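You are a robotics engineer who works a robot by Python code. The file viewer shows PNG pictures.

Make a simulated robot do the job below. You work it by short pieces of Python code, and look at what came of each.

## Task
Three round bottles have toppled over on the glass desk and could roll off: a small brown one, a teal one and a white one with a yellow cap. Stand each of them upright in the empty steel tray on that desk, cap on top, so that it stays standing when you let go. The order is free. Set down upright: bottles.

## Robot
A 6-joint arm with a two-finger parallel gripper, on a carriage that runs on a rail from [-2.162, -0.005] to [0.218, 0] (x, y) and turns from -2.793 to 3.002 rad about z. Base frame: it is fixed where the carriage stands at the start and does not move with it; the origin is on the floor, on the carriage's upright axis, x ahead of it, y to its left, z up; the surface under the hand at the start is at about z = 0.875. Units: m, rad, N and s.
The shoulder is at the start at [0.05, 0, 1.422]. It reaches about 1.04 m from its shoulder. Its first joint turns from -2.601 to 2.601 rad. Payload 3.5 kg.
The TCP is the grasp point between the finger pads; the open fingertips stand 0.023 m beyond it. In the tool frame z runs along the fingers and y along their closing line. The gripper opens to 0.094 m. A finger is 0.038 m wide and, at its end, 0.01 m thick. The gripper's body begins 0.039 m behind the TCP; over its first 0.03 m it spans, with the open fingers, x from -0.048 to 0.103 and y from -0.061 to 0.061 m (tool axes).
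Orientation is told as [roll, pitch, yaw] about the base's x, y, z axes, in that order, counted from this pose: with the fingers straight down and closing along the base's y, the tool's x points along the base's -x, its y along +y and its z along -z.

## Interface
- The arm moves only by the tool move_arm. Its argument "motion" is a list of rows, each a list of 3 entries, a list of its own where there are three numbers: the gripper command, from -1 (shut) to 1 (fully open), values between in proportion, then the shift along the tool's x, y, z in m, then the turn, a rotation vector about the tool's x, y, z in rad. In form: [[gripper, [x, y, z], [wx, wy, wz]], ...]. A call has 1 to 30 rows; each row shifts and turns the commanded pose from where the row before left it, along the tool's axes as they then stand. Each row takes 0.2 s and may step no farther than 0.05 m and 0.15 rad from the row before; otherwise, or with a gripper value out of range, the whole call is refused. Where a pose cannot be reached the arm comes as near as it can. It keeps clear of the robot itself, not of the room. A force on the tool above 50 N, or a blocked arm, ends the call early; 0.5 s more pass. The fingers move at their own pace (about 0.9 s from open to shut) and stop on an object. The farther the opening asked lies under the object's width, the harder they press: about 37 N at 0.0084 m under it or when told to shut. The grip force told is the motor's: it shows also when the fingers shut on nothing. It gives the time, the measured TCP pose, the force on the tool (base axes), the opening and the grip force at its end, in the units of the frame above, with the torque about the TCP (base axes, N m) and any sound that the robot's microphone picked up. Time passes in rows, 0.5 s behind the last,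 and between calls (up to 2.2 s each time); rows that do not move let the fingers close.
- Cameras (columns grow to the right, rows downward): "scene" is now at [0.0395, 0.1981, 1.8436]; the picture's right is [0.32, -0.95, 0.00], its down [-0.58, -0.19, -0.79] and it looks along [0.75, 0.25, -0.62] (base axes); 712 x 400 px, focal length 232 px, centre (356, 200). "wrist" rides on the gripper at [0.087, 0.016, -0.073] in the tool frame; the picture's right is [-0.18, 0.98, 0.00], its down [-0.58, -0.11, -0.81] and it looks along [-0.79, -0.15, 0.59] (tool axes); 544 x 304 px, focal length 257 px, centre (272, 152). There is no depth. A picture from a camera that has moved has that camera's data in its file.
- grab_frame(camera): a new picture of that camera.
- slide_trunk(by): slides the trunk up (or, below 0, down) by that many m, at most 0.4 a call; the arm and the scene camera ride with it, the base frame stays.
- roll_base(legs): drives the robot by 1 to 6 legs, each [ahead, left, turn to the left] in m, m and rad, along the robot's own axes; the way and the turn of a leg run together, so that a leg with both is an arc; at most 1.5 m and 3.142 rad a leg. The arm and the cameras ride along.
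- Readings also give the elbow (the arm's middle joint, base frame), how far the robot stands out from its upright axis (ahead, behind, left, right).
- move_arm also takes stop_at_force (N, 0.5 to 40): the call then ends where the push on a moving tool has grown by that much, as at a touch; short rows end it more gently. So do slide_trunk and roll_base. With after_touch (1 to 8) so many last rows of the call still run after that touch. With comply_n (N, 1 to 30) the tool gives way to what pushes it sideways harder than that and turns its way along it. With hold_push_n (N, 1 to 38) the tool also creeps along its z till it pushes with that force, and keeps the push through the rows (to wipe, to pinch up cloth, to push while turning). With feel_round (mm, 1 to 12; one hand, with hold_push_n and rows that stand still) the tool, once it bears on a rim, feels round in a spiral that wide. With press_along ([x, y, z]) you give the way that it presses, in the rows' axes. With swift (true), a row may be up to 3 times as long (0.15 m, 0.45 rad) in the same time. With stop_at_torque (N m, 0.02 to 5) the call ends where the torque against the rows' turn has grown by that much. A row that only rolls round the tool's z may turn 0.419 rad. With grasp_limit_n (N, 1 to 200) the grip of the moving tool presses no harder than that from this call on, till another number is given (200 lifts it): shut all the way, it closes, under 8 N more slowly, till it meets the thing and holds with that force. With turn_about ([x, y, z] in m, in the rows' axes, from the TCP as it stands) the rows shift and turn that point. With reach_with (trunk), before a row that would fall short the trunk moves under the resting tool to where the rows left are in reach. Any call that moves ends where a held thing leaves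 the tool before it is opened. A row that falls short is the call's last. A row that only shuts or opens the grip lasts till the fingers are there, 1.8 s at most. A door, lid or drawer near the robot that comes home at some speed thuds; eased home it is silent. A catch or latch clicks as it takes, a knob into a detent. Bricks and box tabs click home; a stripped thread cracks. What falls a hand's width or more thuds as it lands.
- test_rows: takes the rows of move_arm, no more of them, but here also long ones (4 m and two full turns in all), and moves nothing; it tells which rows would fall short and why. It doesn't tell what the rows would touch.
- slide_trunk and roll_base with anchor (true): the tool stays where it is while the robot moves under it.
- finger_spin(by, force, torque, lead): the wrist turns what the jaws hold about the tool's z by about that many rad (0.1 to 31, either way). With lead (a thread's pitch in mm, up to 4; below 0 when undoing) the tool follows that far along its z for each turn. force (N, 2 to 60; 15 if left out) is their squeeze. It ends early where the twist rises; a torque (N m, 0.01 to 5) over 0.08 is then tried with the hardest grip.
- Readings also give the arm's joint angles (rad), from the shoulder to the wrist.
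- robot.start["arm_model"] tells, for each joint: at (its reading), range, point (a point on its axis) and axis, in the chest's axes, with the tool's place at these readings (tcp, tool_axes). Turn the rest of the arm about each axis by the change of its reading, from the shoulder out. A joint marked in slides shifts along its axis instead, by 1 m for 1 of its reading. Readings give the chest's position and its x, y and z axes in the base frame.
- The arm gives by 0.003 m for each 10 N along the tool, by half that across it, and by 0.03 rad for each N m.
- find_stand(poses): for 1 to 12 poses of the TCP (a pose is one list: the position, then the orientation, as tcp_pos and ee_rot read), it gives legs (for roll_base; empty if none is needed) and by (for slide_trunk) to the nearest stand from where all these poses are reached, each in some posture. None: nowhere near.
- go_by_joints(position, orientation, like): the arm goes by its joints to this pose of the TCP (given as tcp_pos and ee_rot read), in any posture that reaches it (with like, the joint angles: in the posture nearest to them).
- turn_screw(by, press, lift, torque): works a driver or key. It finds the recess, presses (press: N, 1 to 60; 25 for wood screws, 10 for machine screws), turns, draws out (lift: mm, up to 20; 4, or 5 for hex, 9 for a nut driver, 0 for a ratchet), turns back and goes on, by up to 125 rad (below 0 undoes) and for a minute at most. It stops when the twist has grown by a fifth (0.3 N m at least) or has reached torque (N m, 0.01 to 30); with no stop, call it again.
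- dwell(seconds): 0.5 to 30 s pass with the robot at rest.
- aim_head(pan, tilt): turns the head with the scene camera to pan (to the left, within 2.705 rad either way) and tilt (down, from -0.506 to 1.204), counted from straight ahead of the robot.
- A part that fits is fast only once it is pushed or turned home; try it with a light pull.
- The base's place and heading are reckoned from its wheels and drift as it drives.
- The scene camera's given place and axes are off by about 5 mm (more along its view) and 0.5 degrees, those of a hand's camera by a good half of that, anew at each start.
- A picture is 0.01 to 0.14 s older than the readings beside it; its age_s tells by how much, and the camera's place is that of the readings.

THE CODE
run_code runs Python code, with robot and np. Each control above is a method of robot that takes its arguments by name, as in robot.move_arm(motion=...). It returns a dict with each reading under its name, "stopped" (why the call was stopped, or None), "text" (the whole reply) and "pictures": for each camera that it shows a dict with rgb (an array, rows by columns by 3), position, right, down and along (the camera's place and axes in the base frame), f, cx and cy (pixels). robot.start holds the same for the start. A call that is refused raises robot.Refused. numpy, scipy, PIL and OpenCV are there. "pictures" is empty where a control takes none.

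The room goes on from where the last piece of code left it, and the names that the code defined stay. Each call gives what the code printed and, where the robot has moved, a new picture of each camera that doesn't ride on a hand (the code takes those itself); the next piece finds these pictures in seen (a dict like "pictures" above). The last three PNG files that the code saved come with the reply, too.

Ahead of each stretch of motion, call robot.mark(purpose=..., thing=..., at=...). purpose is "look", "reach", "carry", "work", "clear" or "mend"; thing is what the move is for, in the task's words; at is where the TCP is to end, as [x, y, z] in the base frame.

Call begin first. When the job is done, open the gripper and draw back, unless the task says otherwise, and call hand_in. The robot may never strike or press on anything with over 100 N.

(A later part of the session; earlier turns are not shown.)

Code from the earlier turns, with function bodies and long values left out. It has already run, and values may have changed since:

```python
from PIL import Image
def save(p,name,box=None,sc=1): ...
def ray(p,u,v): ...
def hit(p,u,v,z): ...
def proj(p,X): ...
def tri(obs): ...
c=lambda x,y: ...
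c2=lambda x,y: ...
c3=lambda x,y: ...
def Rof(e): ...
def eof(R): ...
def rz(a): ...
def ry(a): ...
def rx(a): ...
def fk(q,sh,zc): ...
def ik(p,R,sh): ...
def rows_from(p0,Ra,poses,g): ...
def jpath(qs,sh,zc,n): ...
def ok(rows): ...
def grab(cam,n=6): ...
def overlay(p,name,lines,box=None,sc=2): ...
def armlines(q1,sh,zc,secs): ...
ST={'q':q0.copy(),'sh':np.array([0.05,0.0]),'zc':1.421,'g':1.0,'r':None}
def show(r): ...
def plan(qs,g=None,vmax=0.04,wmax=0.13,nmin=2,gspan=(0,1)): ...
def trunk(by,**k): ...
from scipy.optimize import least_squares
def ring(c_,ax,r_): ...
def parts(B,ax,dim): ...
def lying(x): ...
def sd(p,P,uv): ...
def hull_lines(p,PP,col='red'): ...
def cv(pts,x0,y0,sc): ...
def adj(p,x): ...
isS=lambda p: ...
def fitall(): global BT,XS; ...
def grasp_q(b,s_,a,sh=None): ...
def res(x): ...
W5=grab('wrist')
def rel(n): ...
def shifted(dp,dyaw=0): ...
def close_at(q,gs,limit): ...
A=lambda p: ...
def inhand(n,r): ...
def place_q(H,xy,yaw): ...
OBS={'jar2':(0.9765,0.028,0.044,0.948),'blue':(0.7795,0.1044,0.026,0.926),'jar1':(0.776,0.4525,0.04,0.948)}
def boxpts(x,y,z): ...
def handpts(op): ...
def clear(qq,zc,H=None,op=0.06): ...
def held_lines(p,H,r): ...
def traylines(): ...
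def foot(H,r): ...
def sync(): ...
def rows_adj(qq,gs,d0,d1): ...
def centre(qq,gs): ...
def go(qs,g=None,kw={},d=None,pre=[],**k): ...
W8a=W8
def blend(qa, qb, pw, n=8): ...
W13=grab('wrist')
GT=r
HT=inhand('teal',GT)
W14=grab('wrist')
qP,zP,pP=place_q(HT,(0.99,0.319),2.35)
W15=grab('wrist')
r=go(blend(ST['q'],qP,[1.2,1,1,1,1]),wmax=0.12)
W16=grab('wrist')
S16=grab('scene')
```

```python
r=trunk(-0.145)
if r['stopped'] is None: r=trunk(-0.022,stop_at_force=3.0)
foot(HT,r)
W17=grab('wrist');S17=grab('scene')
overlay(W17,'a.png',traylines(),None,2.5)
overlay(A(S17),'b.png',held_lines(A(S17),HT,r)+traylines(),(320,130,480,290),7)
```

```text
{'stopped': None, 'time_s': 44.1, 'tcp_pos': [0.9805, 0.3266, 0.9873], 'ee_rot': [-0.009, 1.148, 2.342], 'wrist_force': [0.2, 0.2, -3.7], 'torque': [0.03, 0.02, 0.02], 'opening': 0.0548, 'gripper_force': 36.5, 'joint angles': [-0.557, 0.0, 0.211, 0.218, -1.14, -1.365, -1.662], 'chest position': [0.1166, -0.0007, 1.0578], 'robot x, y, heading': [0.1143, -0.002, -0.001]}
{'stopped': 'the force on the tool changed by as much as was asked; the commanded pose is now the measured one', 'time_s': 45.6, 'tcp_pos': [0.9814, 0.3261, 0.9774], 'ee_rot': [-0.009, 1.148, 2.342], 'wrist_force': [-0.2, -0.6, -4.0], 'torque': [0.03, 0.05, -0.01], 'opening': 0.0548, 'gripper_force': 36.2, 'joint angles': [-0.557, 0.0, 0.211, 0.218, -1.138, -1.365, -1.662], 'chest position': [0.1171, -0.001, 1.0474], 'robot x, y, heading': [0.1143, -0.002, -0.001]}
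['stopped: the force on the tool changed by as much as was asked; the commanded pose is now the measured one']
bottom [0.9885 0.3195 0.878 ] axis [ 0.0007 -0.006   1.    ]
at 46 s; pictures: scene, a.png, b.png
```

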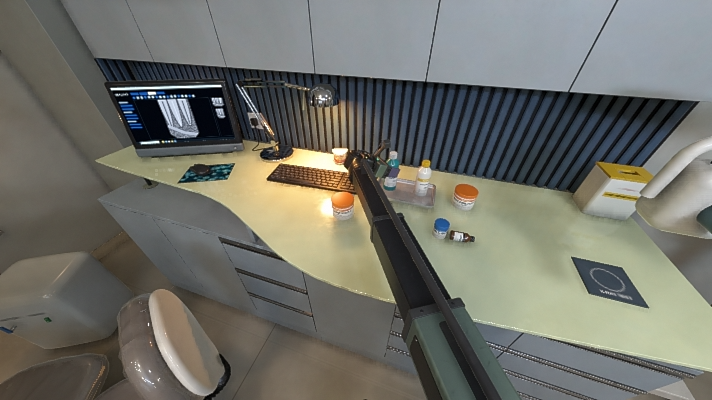

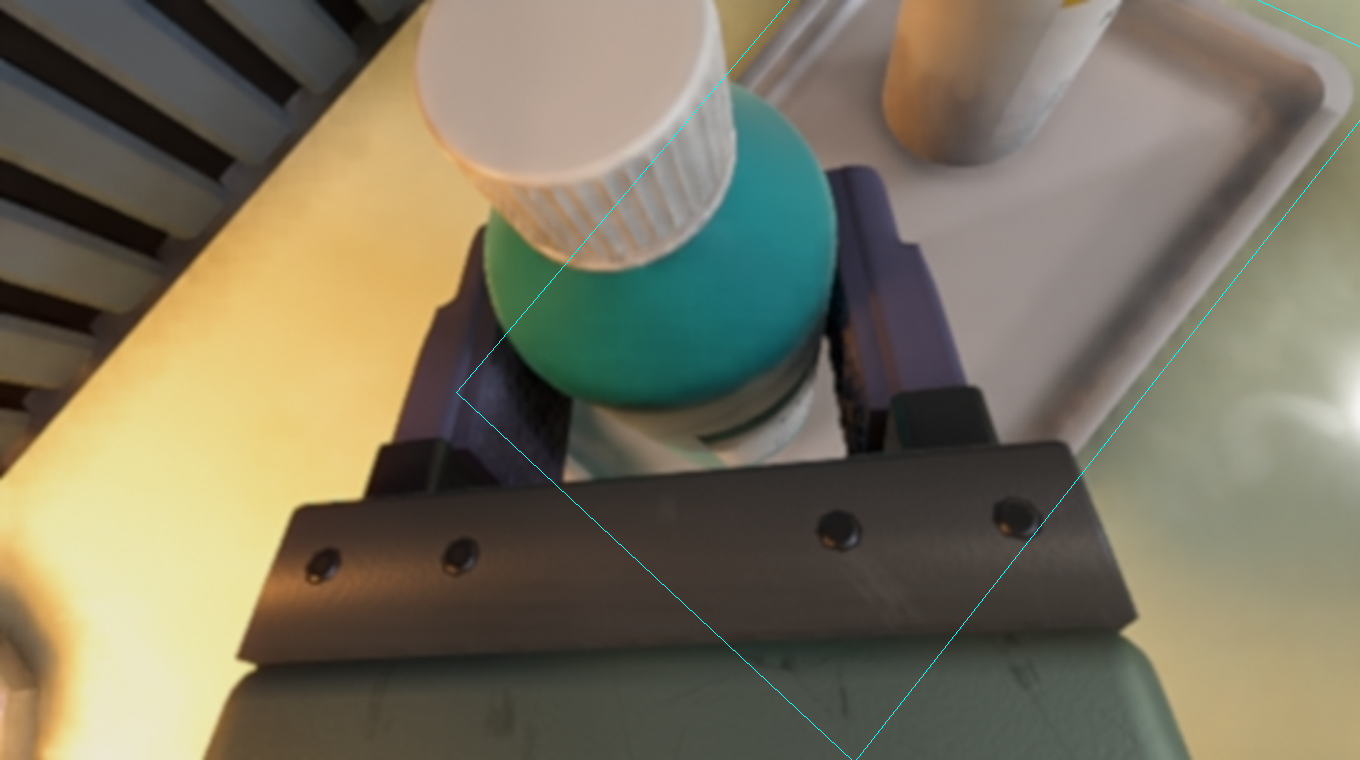

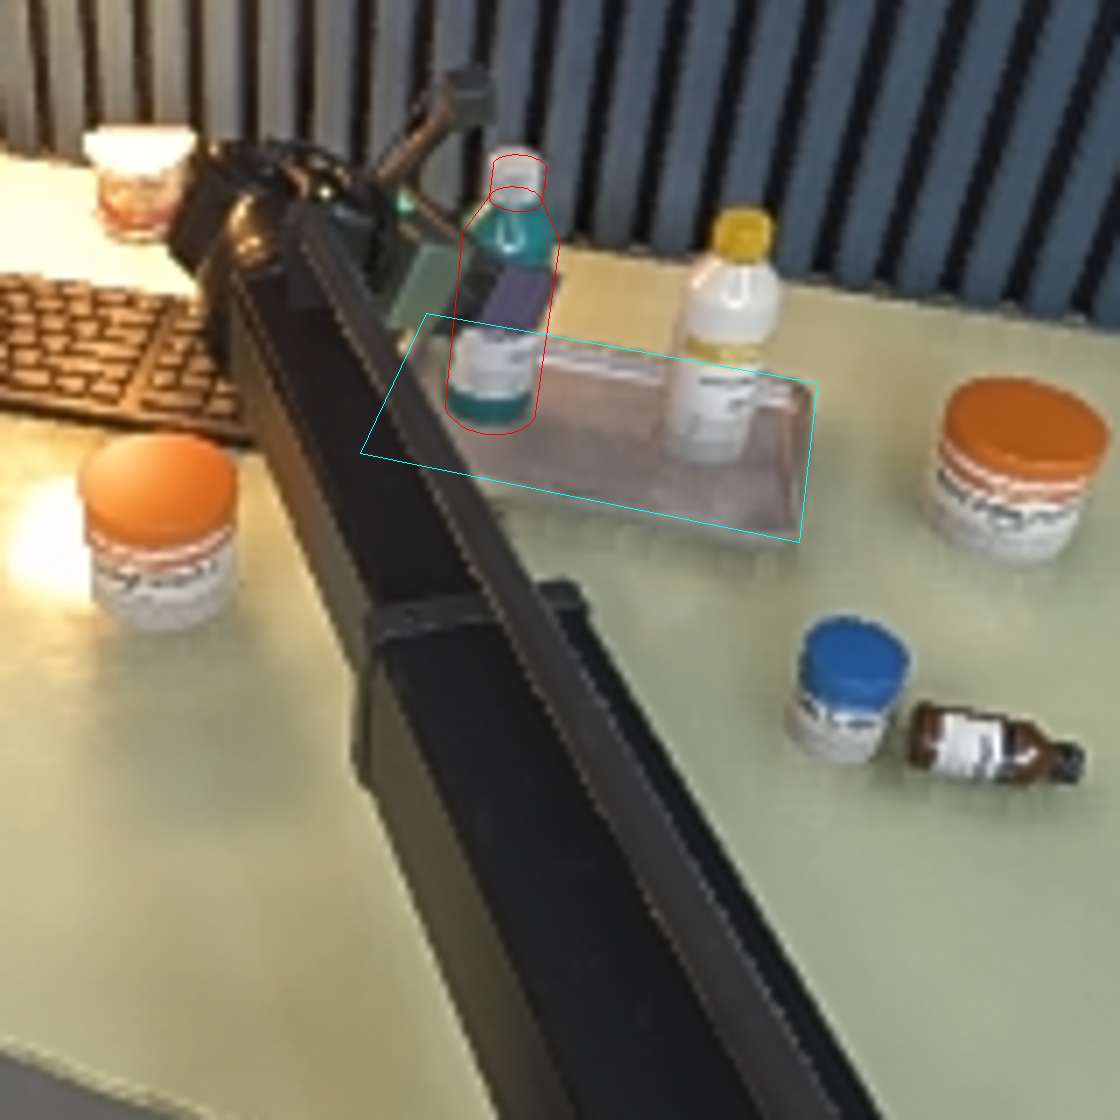

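```python
robot.mark(purpose='clear',thing='teal bottle',at=[0.981,0.326,1.11])
r=robot.move_arm(motion=[[0.3,[0,0,0],[0,0,0]],[1,[0,0,0],[0,0,0]]]);show(r);ST['g']=1
W18=grab('wrist')
if r['stopped'] is None and r['opening']>0.09: r=trunk(0.135)
sync()
W19=grab('wrist');S19=grab('scene')
Image.fromarray(np.vstack([W18['rgb'],W19['rgb']])).resize((1088,1216),Image.LANCZOS).save('a.png')
overlay(W8a,'b.png',hull_lines(W8a,lying(BT['brown'])),(380,15,480,160),7)
overlay(W5,'c.png',hull_lines(W5,lying(BT['brown'])),(444,90,544,190),8)
OBS['teal']=(0.989,0.32,0.028,1.044)
```

```text
{'stopped': None, 'time_s': 47.2, 'tcp_pos': [0.9818, 0.3262, 0.9772], 'ee_rot': [-0.007, 1.147, 2.343], 'wrist_force': [-0.3, 0.6, 0.4], 'torque': [0.02, 0.04, 0.0], 'opening': 0.0939, 'gripper_force': 0.1, 'joint angles': [-0.557, 0.0, 0.211, 0.218, -1.138, -1.365, -1.662], 'chest position': [0.1172, -0.0009, 1.0475], 'robot x, y, heading': [0.1143, -0.002, -0.001]}
['mean force: [0.18, 0.0, -0.76]', "joints allow a turn about the tool's z of: [4.538, -1.222]"]
{'stopped': None, 'time_s': 49.3, 'tcp_pos': [0.9827, 0.3265, 1.1121], 'ee_rot': [-0.007, 1.147, 2.343], 'wrist_force': [-0.5, 0.6, -0.1], 'torque': [-0.01, 0.01, 0.02], 'opening': 0.0939, 'gripper_force': 0.0, 'joint angles': [-0.557, 0.0, 0.211, 0.218, -1.136, -1.365, -1.662], 'chest position': [0.1179, -0.0005, 1.1831], 'robot x, y, heading': [0.1143, -0.002, -0.001]}
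at 49 s; pictures: scene, a.png, b.png, c.png
```

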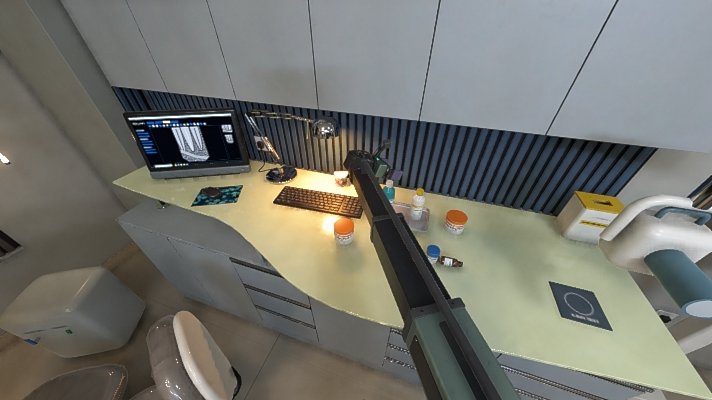

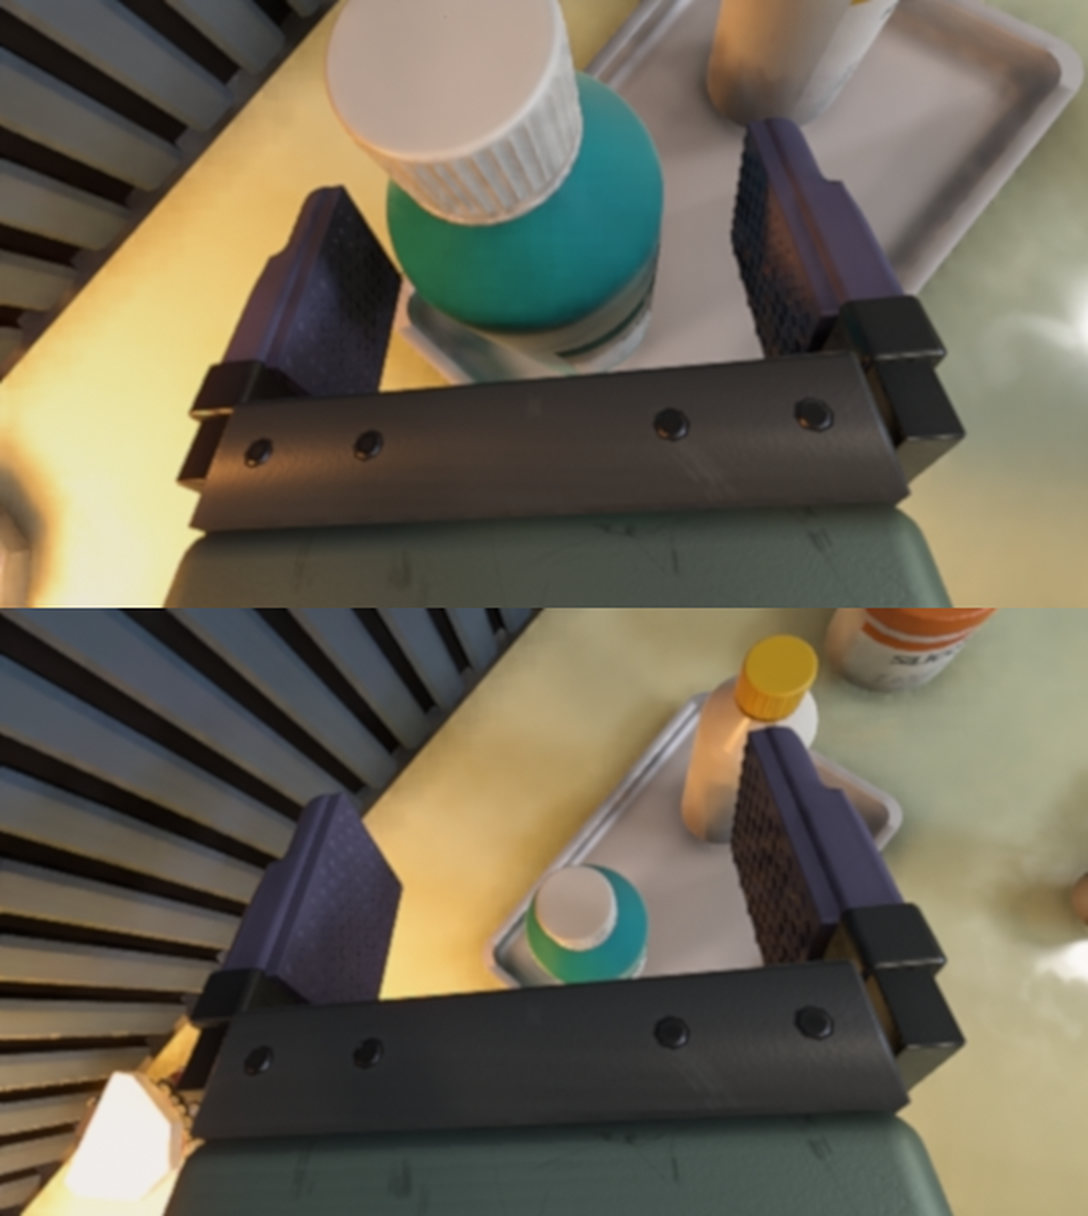

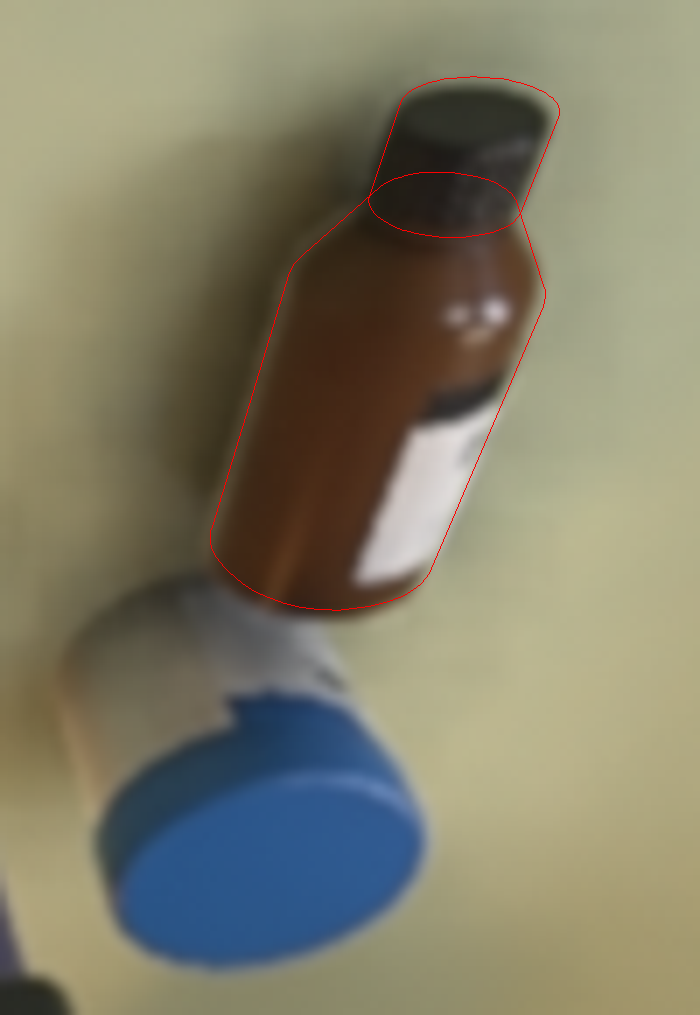

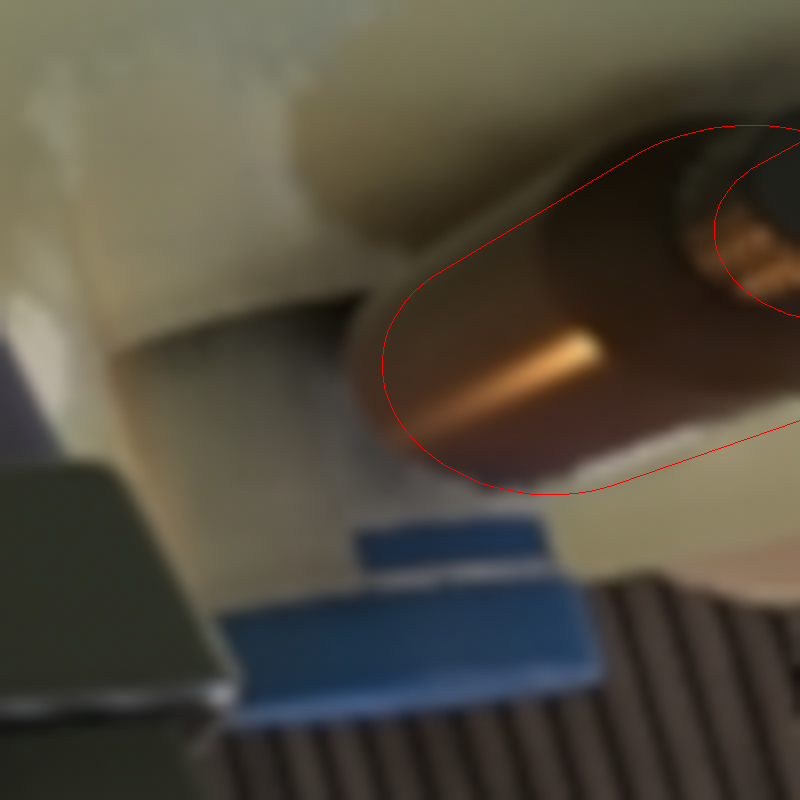

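```python
BT['brown'][:3]=[0.7717,0.069,0.8925]
aB=np.radians(31)
qB,pB=grasp_q(BT['brown'],0.040,aB);print(qB,pB)
for pw in ([-2,3,-2,2,1],[-1.5,3,-2,1,1],[-1.5,2.5,-1.5,1,1],[-2,3,-2.3,1,1]):
    via=blend(ST['q'],qB,pw);qq=plan(via,vmax=0.01,wmax=0.03)[1]
    print(pw,clear(qq,ST['zc'],None,0.094),len(plan(via)[0]))
HB=inhand('brown',{'tcp_pos':[pB[0],pB[1],0.909],'ee_rot':[0,-aB,np.pi/2+BT['brown'][3]]})
for xy in ((0.945,0.255),(0.95,0.258)):
  for yaw in (2.35,2.5,2.65,2.8):
    q,z,p=place_q(HB,xy,yaw);print(xy,yaw,q,round(z,3),clear([q],z-0.002,HB,0.056))
```

```text
[ 0.0959  0.6143  0.5356 -1.6513 -1.7055] [0.7741 0.0291 0.8925]
[-2, 3, -2, 2, 1] ({'jar2': 0.112, 'blue': 0.059, 'jar1': 0.175, 'white': 0.075, 'teal': 0.034, 'desk': 0.107}, 1.244) 21
[-1.5, 3, -2, 1, 1] ({'jar2': 0.097, 'blue': 0.066, 'jar1': 0.182, 'white': 0.053, 'teal': 0.036, 'desk': 0.109}, 1.244) 21
[-1.5, 2.5, -1.5, 1, 1] ({'jar2': 0.1, 'blue': 0.064, 'jar1': 0.18, 'white': 0.044, 'teal': 0.025, 'desk': 0.11}, 1.244) 19
[-2, 3, -2.3, 1, 1] ({'jar2': 0.104, 'blue': 0.062, 'jar1': 0.177, 'white': 0.072, 'teal': 0.037, 'desk': 0.109}, 1.244) 21
(0.945, 0.255) 2.35 [-0.5106  0.7592 -1.0135 -1.3413 -1.7116] 1.007 ({'jar2': 0.151, 'blue': 0.143, 'jar1': 0.101, 'white': 0.034, 'teal': 0.0, 'desk': 0.0}, 1.052)
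(0.945, 0.255) 2.5 [-0.4994  0.7363 -0.9867 -1.2056 -1.8026] 1.007 ({'jar2': 0.147, 'blue': 0.133, 'jar1': 0.095, 'white': 0.033, 'teal': 0.0, 'desk': -0.0}, 1.052)
(0.945, 0.255) 2.65 [-0.4829  0.715  -0.9427 -1.0685 -1.9071] 1.007 ({'jar2': 0.144, 'blue': 0.124, 'jar1': 0.088, 'white': 0.029, 'teal': 0.0, 'desk': 0.0}, 1.052)
(0.945, 0.255) 2.8 [-0.461   0.696  -0.8748 -0.9328 -2.0325] 1.007 ({'jar2': 0.142, 'blue': 0.11, 'jar1': 0.087, 'white': 0.023, 'teal': 0.0, 'desk': 0.0}, 1.052)
(0.95, 0.258) 2.35 [-0.5108  0.7651 -1.0135 -1.3415 -1.7115] 1.007 ({'jar2': 0.153, 'blue': 0.148, 'jar1': 0.103, 'white': 0.034, 'teal': 0.0, 'desk': 0.0}, 1.052)
(0.95, 0.258) 2.5 [-0.4997  0.7421 -0.9868 -1.2058 -1.8024] 1.007 ({'jar2': 0.149, 'blue': 0.138, 'jar1': 0.098, 'white': 0.031, 'teal': 0.0, 'desk': 0.0}, 1.052)
(0.95, 0.258) 2.65 [-0.4833  0.7208 -0.9428 -1.0689 -1.9068] 1.007 ({'jar2': 0.146, 'blue': 0.129, 'jar1': 0.09, 'white': 0.026, 'teal': 0.0, 'desk': 0.0}, 1.052)
(0.95, 0.258) 2.8 [-0.4617  0.7018 -0.8751 -0.9333 -2.032 ] 1.007 ({'jar2': 0.144, 'blue': 0.115, 'jar1': 0.088, 'white': 0.02, 'teal': 0.0, 'desk': 0.0}, 1.052)
at 49 s; pictures: none, as the robot has not moved
```

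```python
robot.mark(purpose='reach',thing='small brown bottle',at=[float(pB[0]),float(pB[1]),0.909])
r=go(blend(ST['q'],qB,[-1.5,3,-2,1,1]),g=0.35,gspan=(0.35,0.9))
W20=grab('wrist');S20=grab('scene')
overlay(W20,'a.png',hull_lines(W20,lying(BT['brown'])),(190,0,370,130),6)
rel('brown')
```

```text
window 17 [ 0.0004 -0.0026]
{'stopped': None, 'time_s': 54.0, 'tcp_pos': [0.7756, 0.0279, 1.0355], 'ee_rot': [-0.006, -0.536, 1.634], 'wrist_force': [0.0, 0.5, -0.3], 'torque': [-0.02, 0.03, -0.02], 'opening': 0.0632, 'gripper_force': 0.0, 'joint angles': [0.098, 0.0, 0.105, 0.11, 0.532, -1.648, -1.709], 'chest position': [0.1179, -0.0005, 1.1829], 'robot x, y, heading': [0.1143, -0.002, -0.001]}
["joints allow a turn about the tool's z of: [4.712, -1.222]"]
along 0.04126108915933643 lateral 0.0013937436583854278 up 0.14300000000000013 axis in tool [ 0.8598 -0.0007 -0.5107]
at 54 s; pictures: scene, a.png
```

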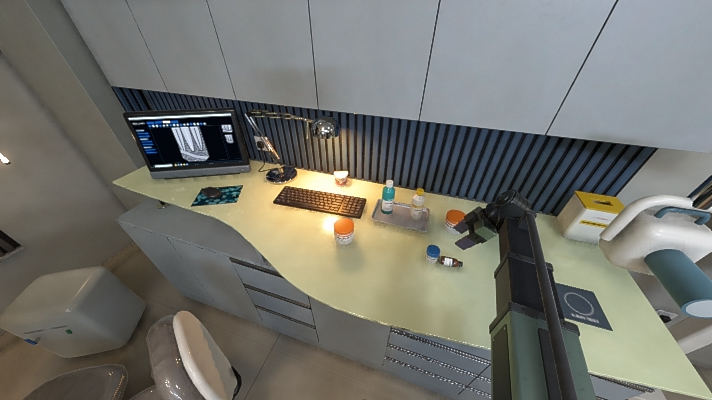

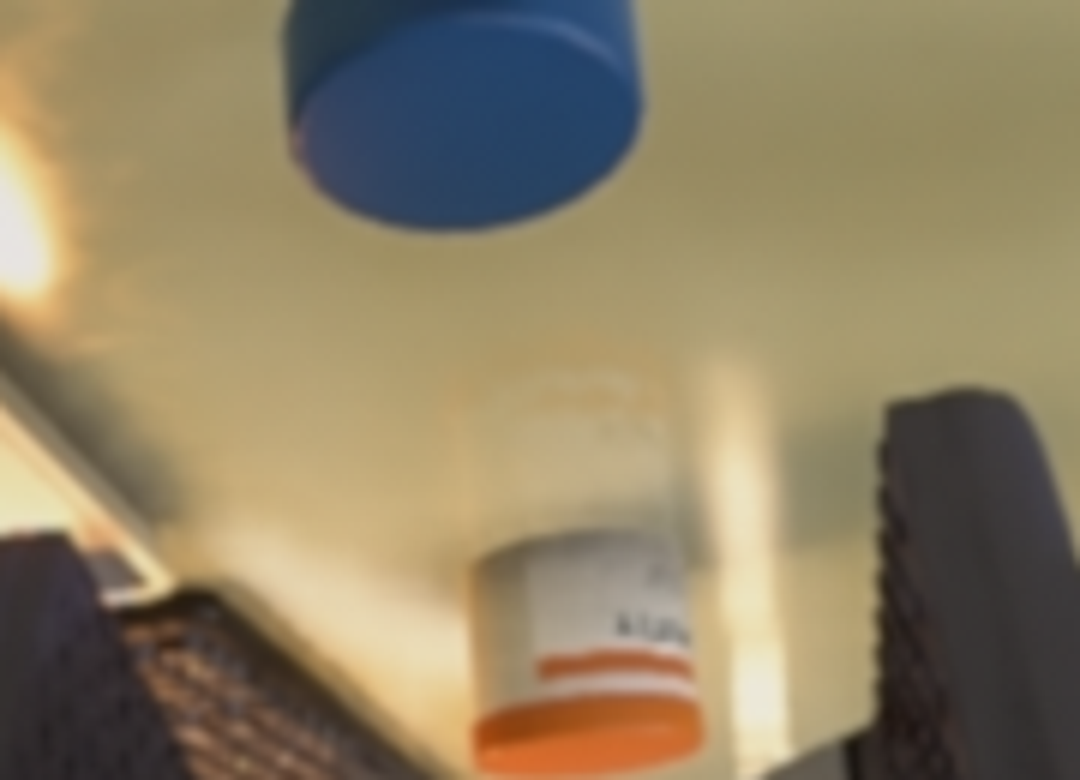

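```python
r=trunk(-0.1265);sync()
W21=grab('wrist');S21=grab('scene')
overlay(W21,'a.png',hull_lines(W21,lying(BT['brown'])),(120,0,420,200),4)
save(S21,'b.png',(400,180,540,280),8)
rel('brown')
```

```text
{'stopped': None, 'time_s': 56.0, 'tcp_pos': [0.7754, 0.029, 0.909], 'ee_rot': [-0.007, -0.535, 1.633], 'wrist_force': [0.4, -0.6, 0.4], 'torque': [0.0, -0.02, 0.02], 'opening': 0.0632, 'gripper_force': 0.2, 'joint angles': [0.096, 0.0, 0.105, 0.11, 0.531, -1.648, -1.707], 'chest position': [0.118, -0.0005, 1.0563], 'robot x, y, heading': [0.1143, -0.002, -0.001]}
along 0.04015096367508934 lateral 0.0012609980022412232 up 0.01650000000000007 axis in tool [ 0.8603 -0.0022 -0.5098]
at 56 s; pictures: scene, a.png, b.png
```

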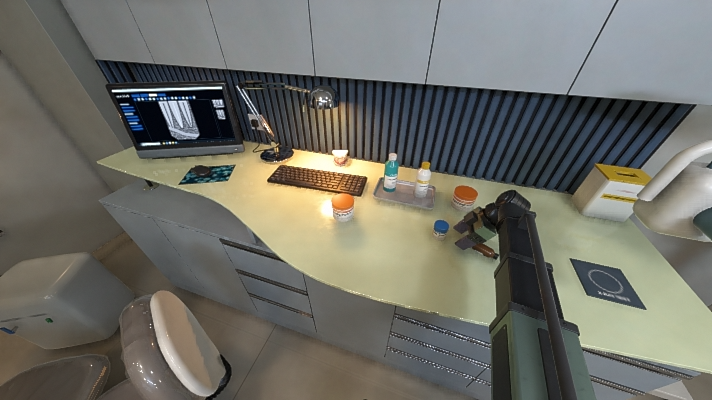

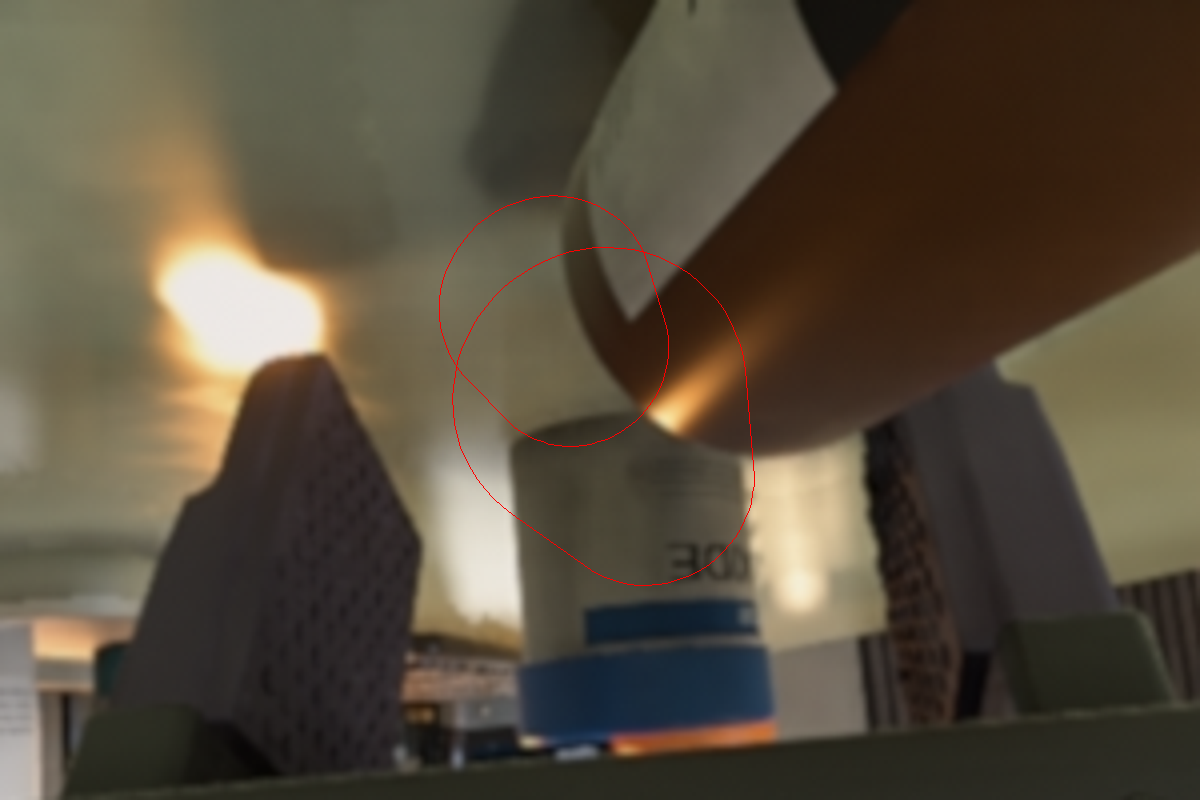

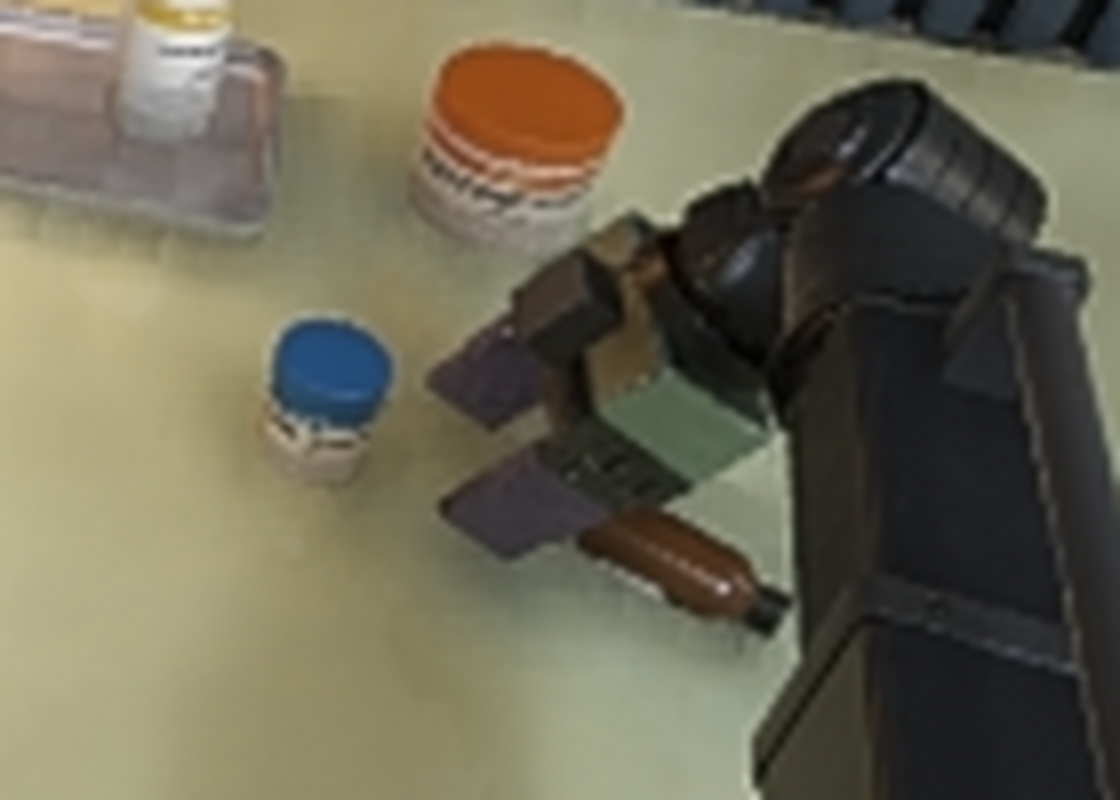

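```python
W22=grab('wrist');S22=grab('scene')
print(np.abs(W22['rgb'].astype(float)-W21['rgb']).mean(), np.abs(S22['rgb'].astype(float)-S21['rgb'])[235:265,465:505].mean())
Wb=dict(W22);Wb['rgb']=255*(W22['rgb']/255.)**0.7
save(Wb,'a.png',None,3)
save(S22,'b.png',(450,220,520,275),16)
save(S20,'c.png',(410,230,490,285),12)
```

```text
0.7952423568111455 0.3413888888888889
at 56 s; pictures: a.png, b.png, c.png
```

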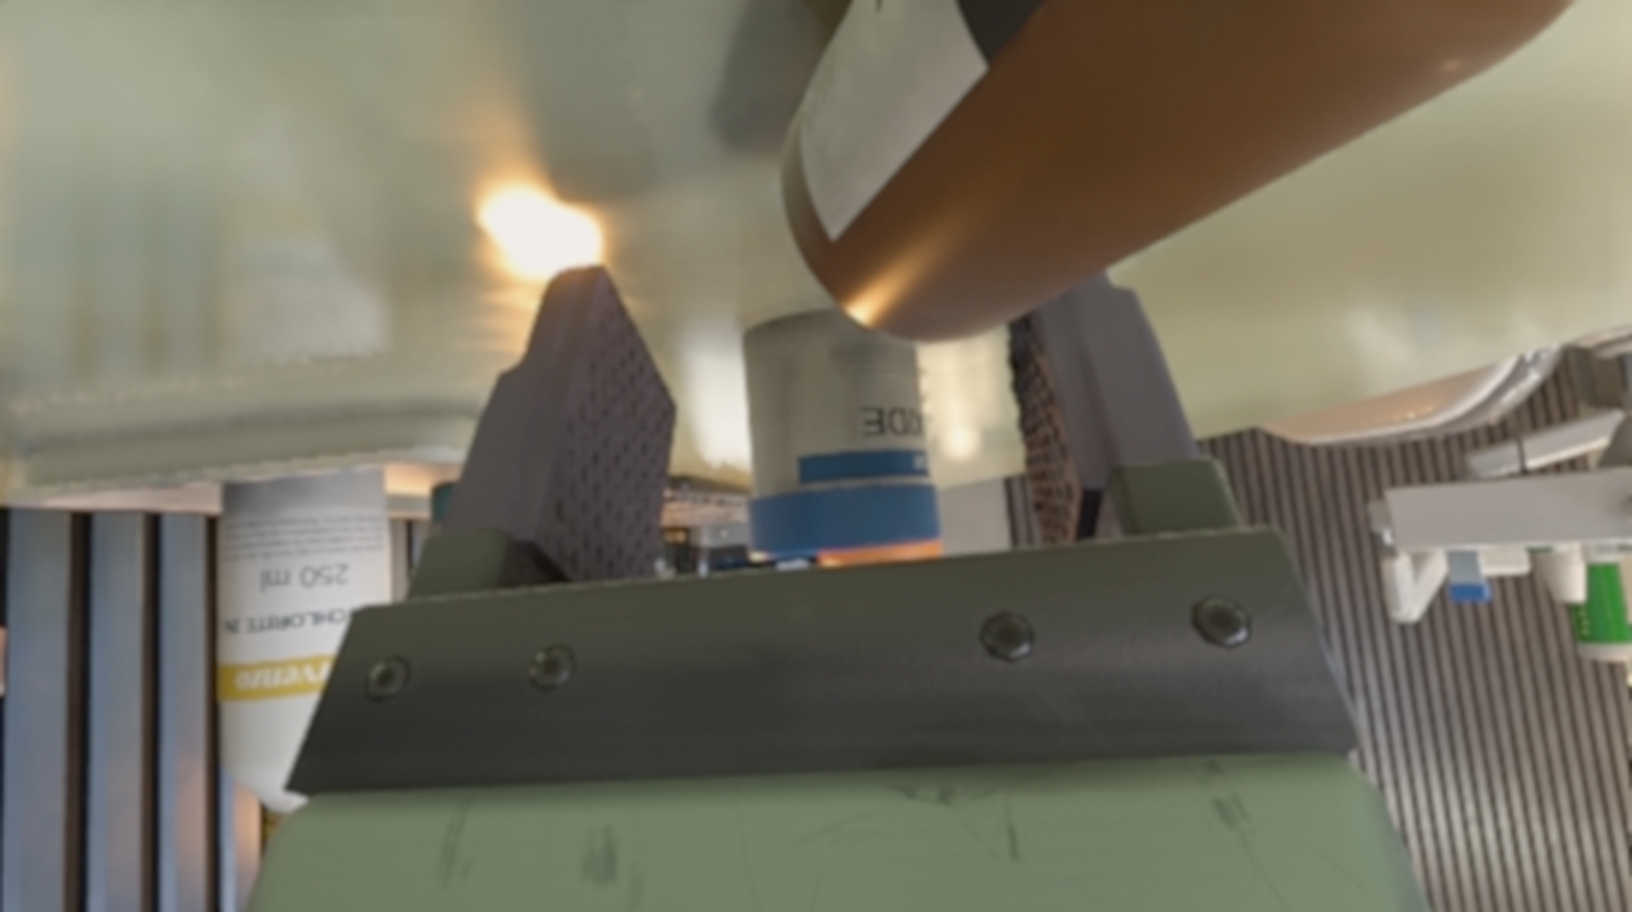

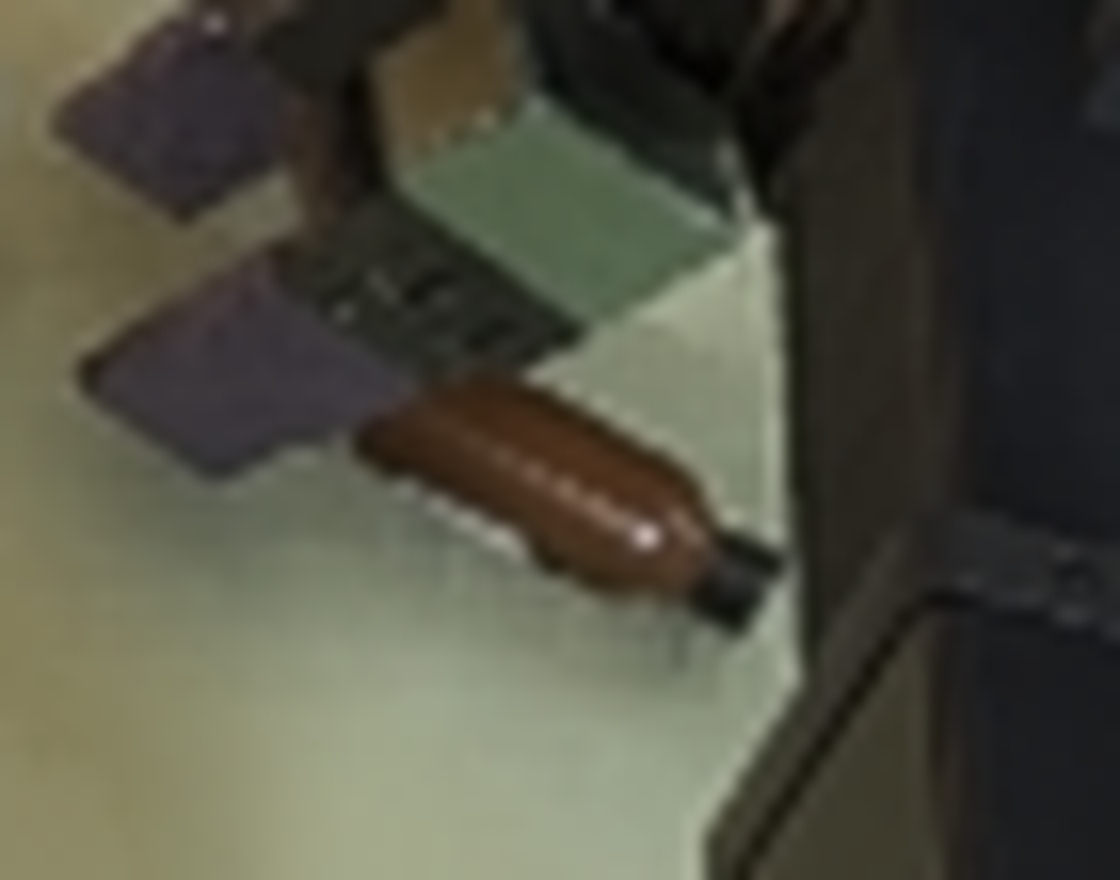

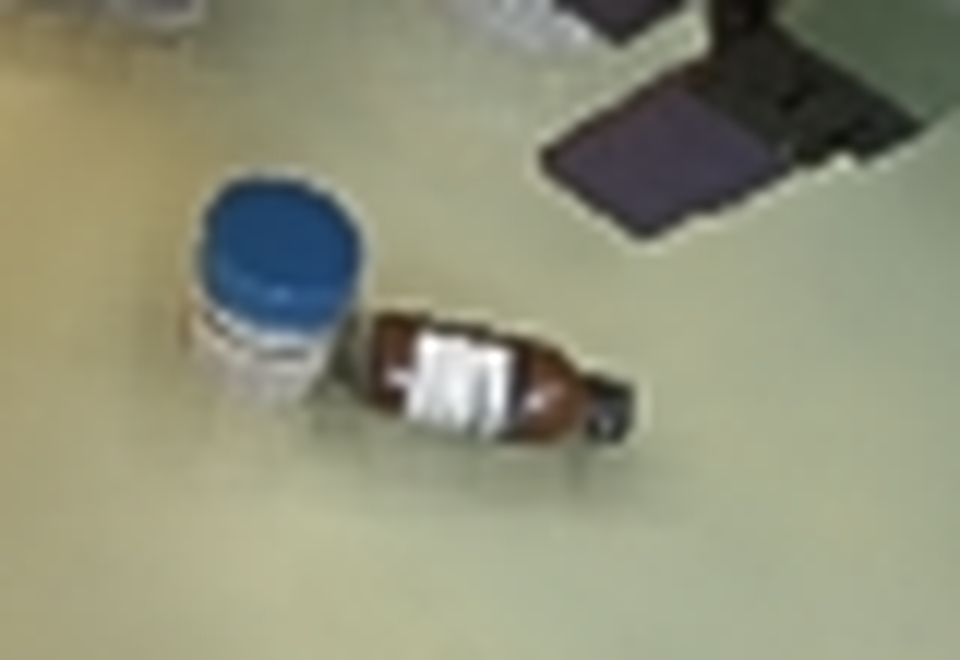

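```python
ob=[(W22,'b',cv([(850,3),(800,105),(781,185),(805,265),(860,322),(935,343),(1010,320),(1110,270),(1300,168),(1450,92),(1540,35)],0,0,3)),
    (A(S22),'b',cv([(520,380),(600,425),(675,466),(358,455),(450,517),(540,570),(600,594),(660,596),(705,505)],450,220,16)),(A(S22),'c',cv([(735,530),(782,560),(762,600),(738,636),(695,613)],450,220,16))]
def fit1(ob,b0):
    def f(x):
        PP=lying(x);return np.concatenate([sd(p,PP[k],uv)*(1 if isS(p) else 0.2) for p,k,uv in ob]+[(x[4:]-b0[4:])/0.001,[(x[2]-0.892)/0.002]])
    s_=least_squares(f,b0,x_scale=0.01);print(s_.x,np.round(s_.fun,1));return s_.x
b0=BT['brown'].copy();b0[:4]=[0.755,0.0,0.892,-0.4]
bn=fit1(ob,b0)
overlay(W22,'a.png',hull_lines(W22,{'b':lying(bn)['b']}),None,2)
overlay(A(S22),'b.png',hull_lines(A(S22),lying(bn)),(450,220,520,275),12)
```

```text
[ 0.7597 -0.006   0.893  -0.4461  0.0157  0.0466  0.0589  0.0719  0.0091] [-0.1 -0.5 -0.   0.4  0.6  0.2 -0.   0.1 -0.2 -0.2  0.  -0.3 -0.4 -0.
 -0.3 -0.   0.2  0.2  0.1  0.1 -0.1  0.1  0.3  0.2 -0.  -0.2  0.   0.
  0.2  0.   0.5]
at 56 s; pictures: a.png, b.png
```

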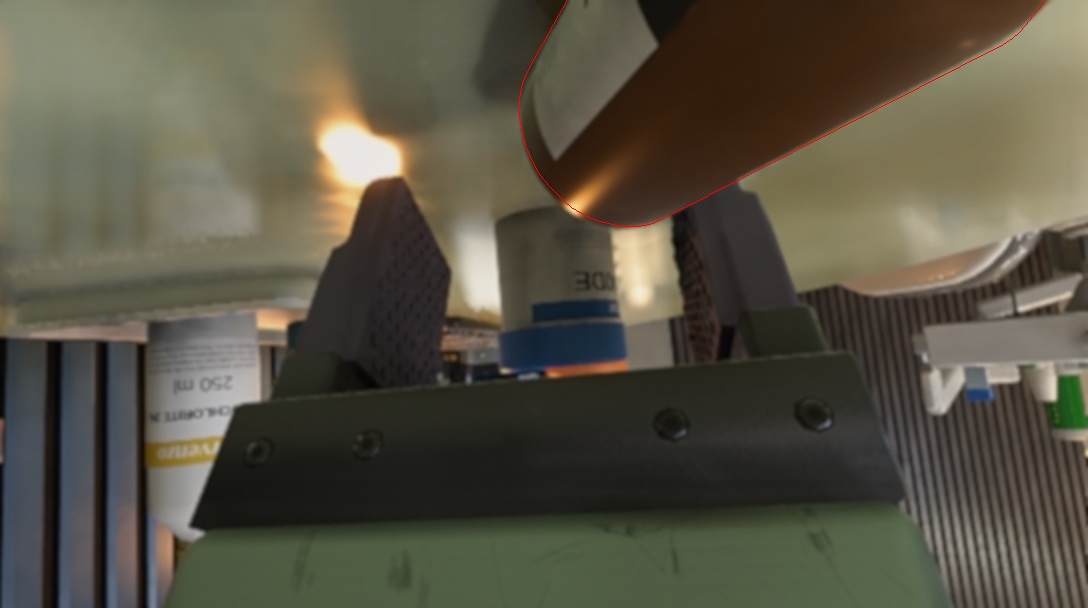

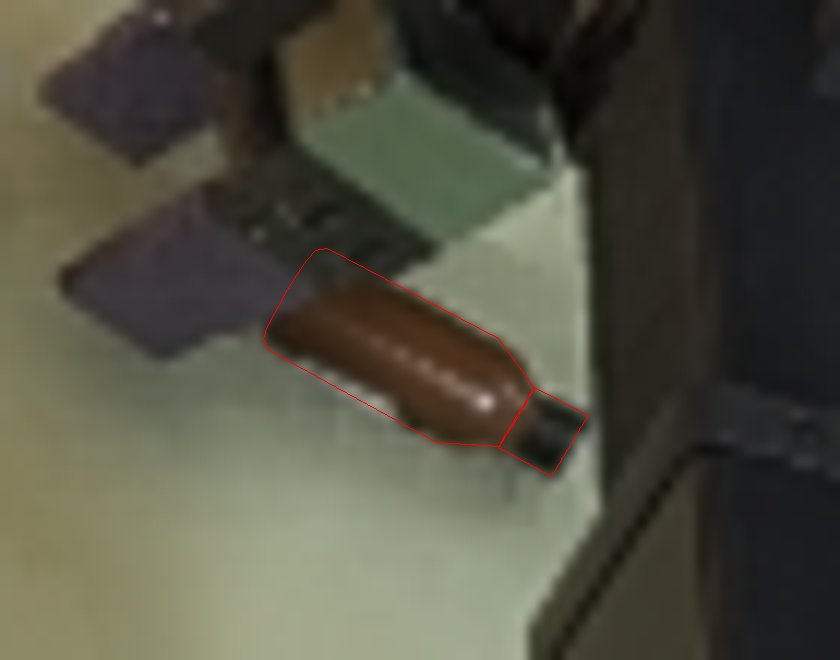

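```python
BT['brown']=bn
qB2,pB2=grasp_q(bn,0.040,aB);print(qB2,pB2)
axb=np.array([np.sin(bn[3]),-np.cos(bn[3]),0])
BP=np.vstack([ring(bn[:3]+axb*s_,axb,np.interp(s_,[0,bn[5],bn[6],bn[7]],[bn[4],bn[4],bn[8],bn[8]])) for s_ in np.linspace(0,bn[7],30)])
JP=np.vstack([ring([0.7795,0.1044,z],[0,0,1],0.026) for z in np.linspace(0.876,0.927,12)])
def dbox(P,lo,hi): return np.linalg.norm(np.maximum(np.maximum(np.array(lo)-P,P-np.array(hi)),0),axis=1).min()
pc,Rc=fk(ST['q'],ST['sh'],ST['zc']);y0=eof(Rc)[2];y1=np.pi/2+bn[3]
via=[]
for t in np.linspace(0,1,9):
    w=1-(1-t)**1.5
    p=pc+(np.r_[pB2[:2],pc[2]]-pc)*t;R=Rof([0,-aB,y0+(y1-y0)*w]);op=0.063+0.012*min(1,t*3)
    T=(BP-p)@R;J=(JP-p)@R
    fd=lambda T:min(dbox(T,[-.019,op/2,-.039],[.019,op/2+.014,.023]),dbox(T,[-.019,-op/2-.014,-.039],[.019,-op/2,.023]))
    print(round(t,2),'finger',round(fd(T),4),'cam centre',round(np.linalg.norm(T-[0.087,0.016,-0.073],axis=1).min(),4),'body',round(dbox(T,[-.048,-.061,-.1],[.03,.061,-.039]),4),'jar',round(fd(J),4))
    if t>0: via.append(ik(p,R,ST['sh'])[0])
```

```text
[ 0.2227  0.55    0.53   -1.4564 -1.3785] [ 0.7424 -0.0421  0.893 ]
0.0 finger 0.0081 cam centre 0.0426 body 0.0185 jar 0.0268
0.12 finger 0.0099 cam centre 0.0376 body 0.0185 jar 0.0376
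0.25 finger 0.0142 cam centre 0.0374 body 0.0185 jar 0.0489
0.38 finger 0.0175 cam centre 0.042 body 0.0185 jar 0.0568
0.5 finger 0.019 cam centre 0.0494 body 0.0187 jar 0.0632
0.62 finger 0.0202 cam centre 0.058 body 0.0212 jar 0.0701
0.75 finger 0.0204 cam centre 0.0669 body 0.0252 jar 0.0775
0.88 finger 0.0213 cam centre 0.0761 body 0.0255 jar 0.0854
1.0 finger 0.0218 cam centre 0.0852 body 0.0287 jar 0.0942
at 56 s; pictures: none, as the robot has not moved
```

```python
robot.mark(purpose='mend',thing='small brown bottle',at=[float(pB2[0]),float(pB2[1]),0.909])
r=go(via,g=0.58,gspan=(0,0.3),vmax=0.025,wmax=0.1)
W23=grab('wrist');S23=grab('scene')
overlay(W23,'a.png',hull_lines(W23,lying(BT['brown'])),(120,0,420,200),4)
rel('brown')
```

```text
window 32 [-0.0008  0.0006]
{'stopped': None, 'time_s': 58.1, 'tcp_pos': [0.7421, -0.0415, 0.9082], 'ee_rot': [-0.004, -0.544, 1.132], 'wrist_force': [0.0, 0.8, -0.6], 'torque': [-0.04, 0.01, 0.01], 'opening': 0.0739, 'gripper_force': 0.0, 'joint angles': [0.225, 0.0, 0.072, 0.079, 0.534, -1.457, -1.386], 'chest position': [0.1179, 0.0004, 1.055], 'robot x, y, heading': [0.1143, -0.002, -0.001]}
["joints allow a turn about the tool's z of: [4.363, -1.571]"]
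along 0.03964278441544284 lateral -0.0005366199962269606 up 0.01518262654693947 axis in tool [ 0.8556  0.0053 -0.5176]
at 58 s; pictures: scene, a.png
```

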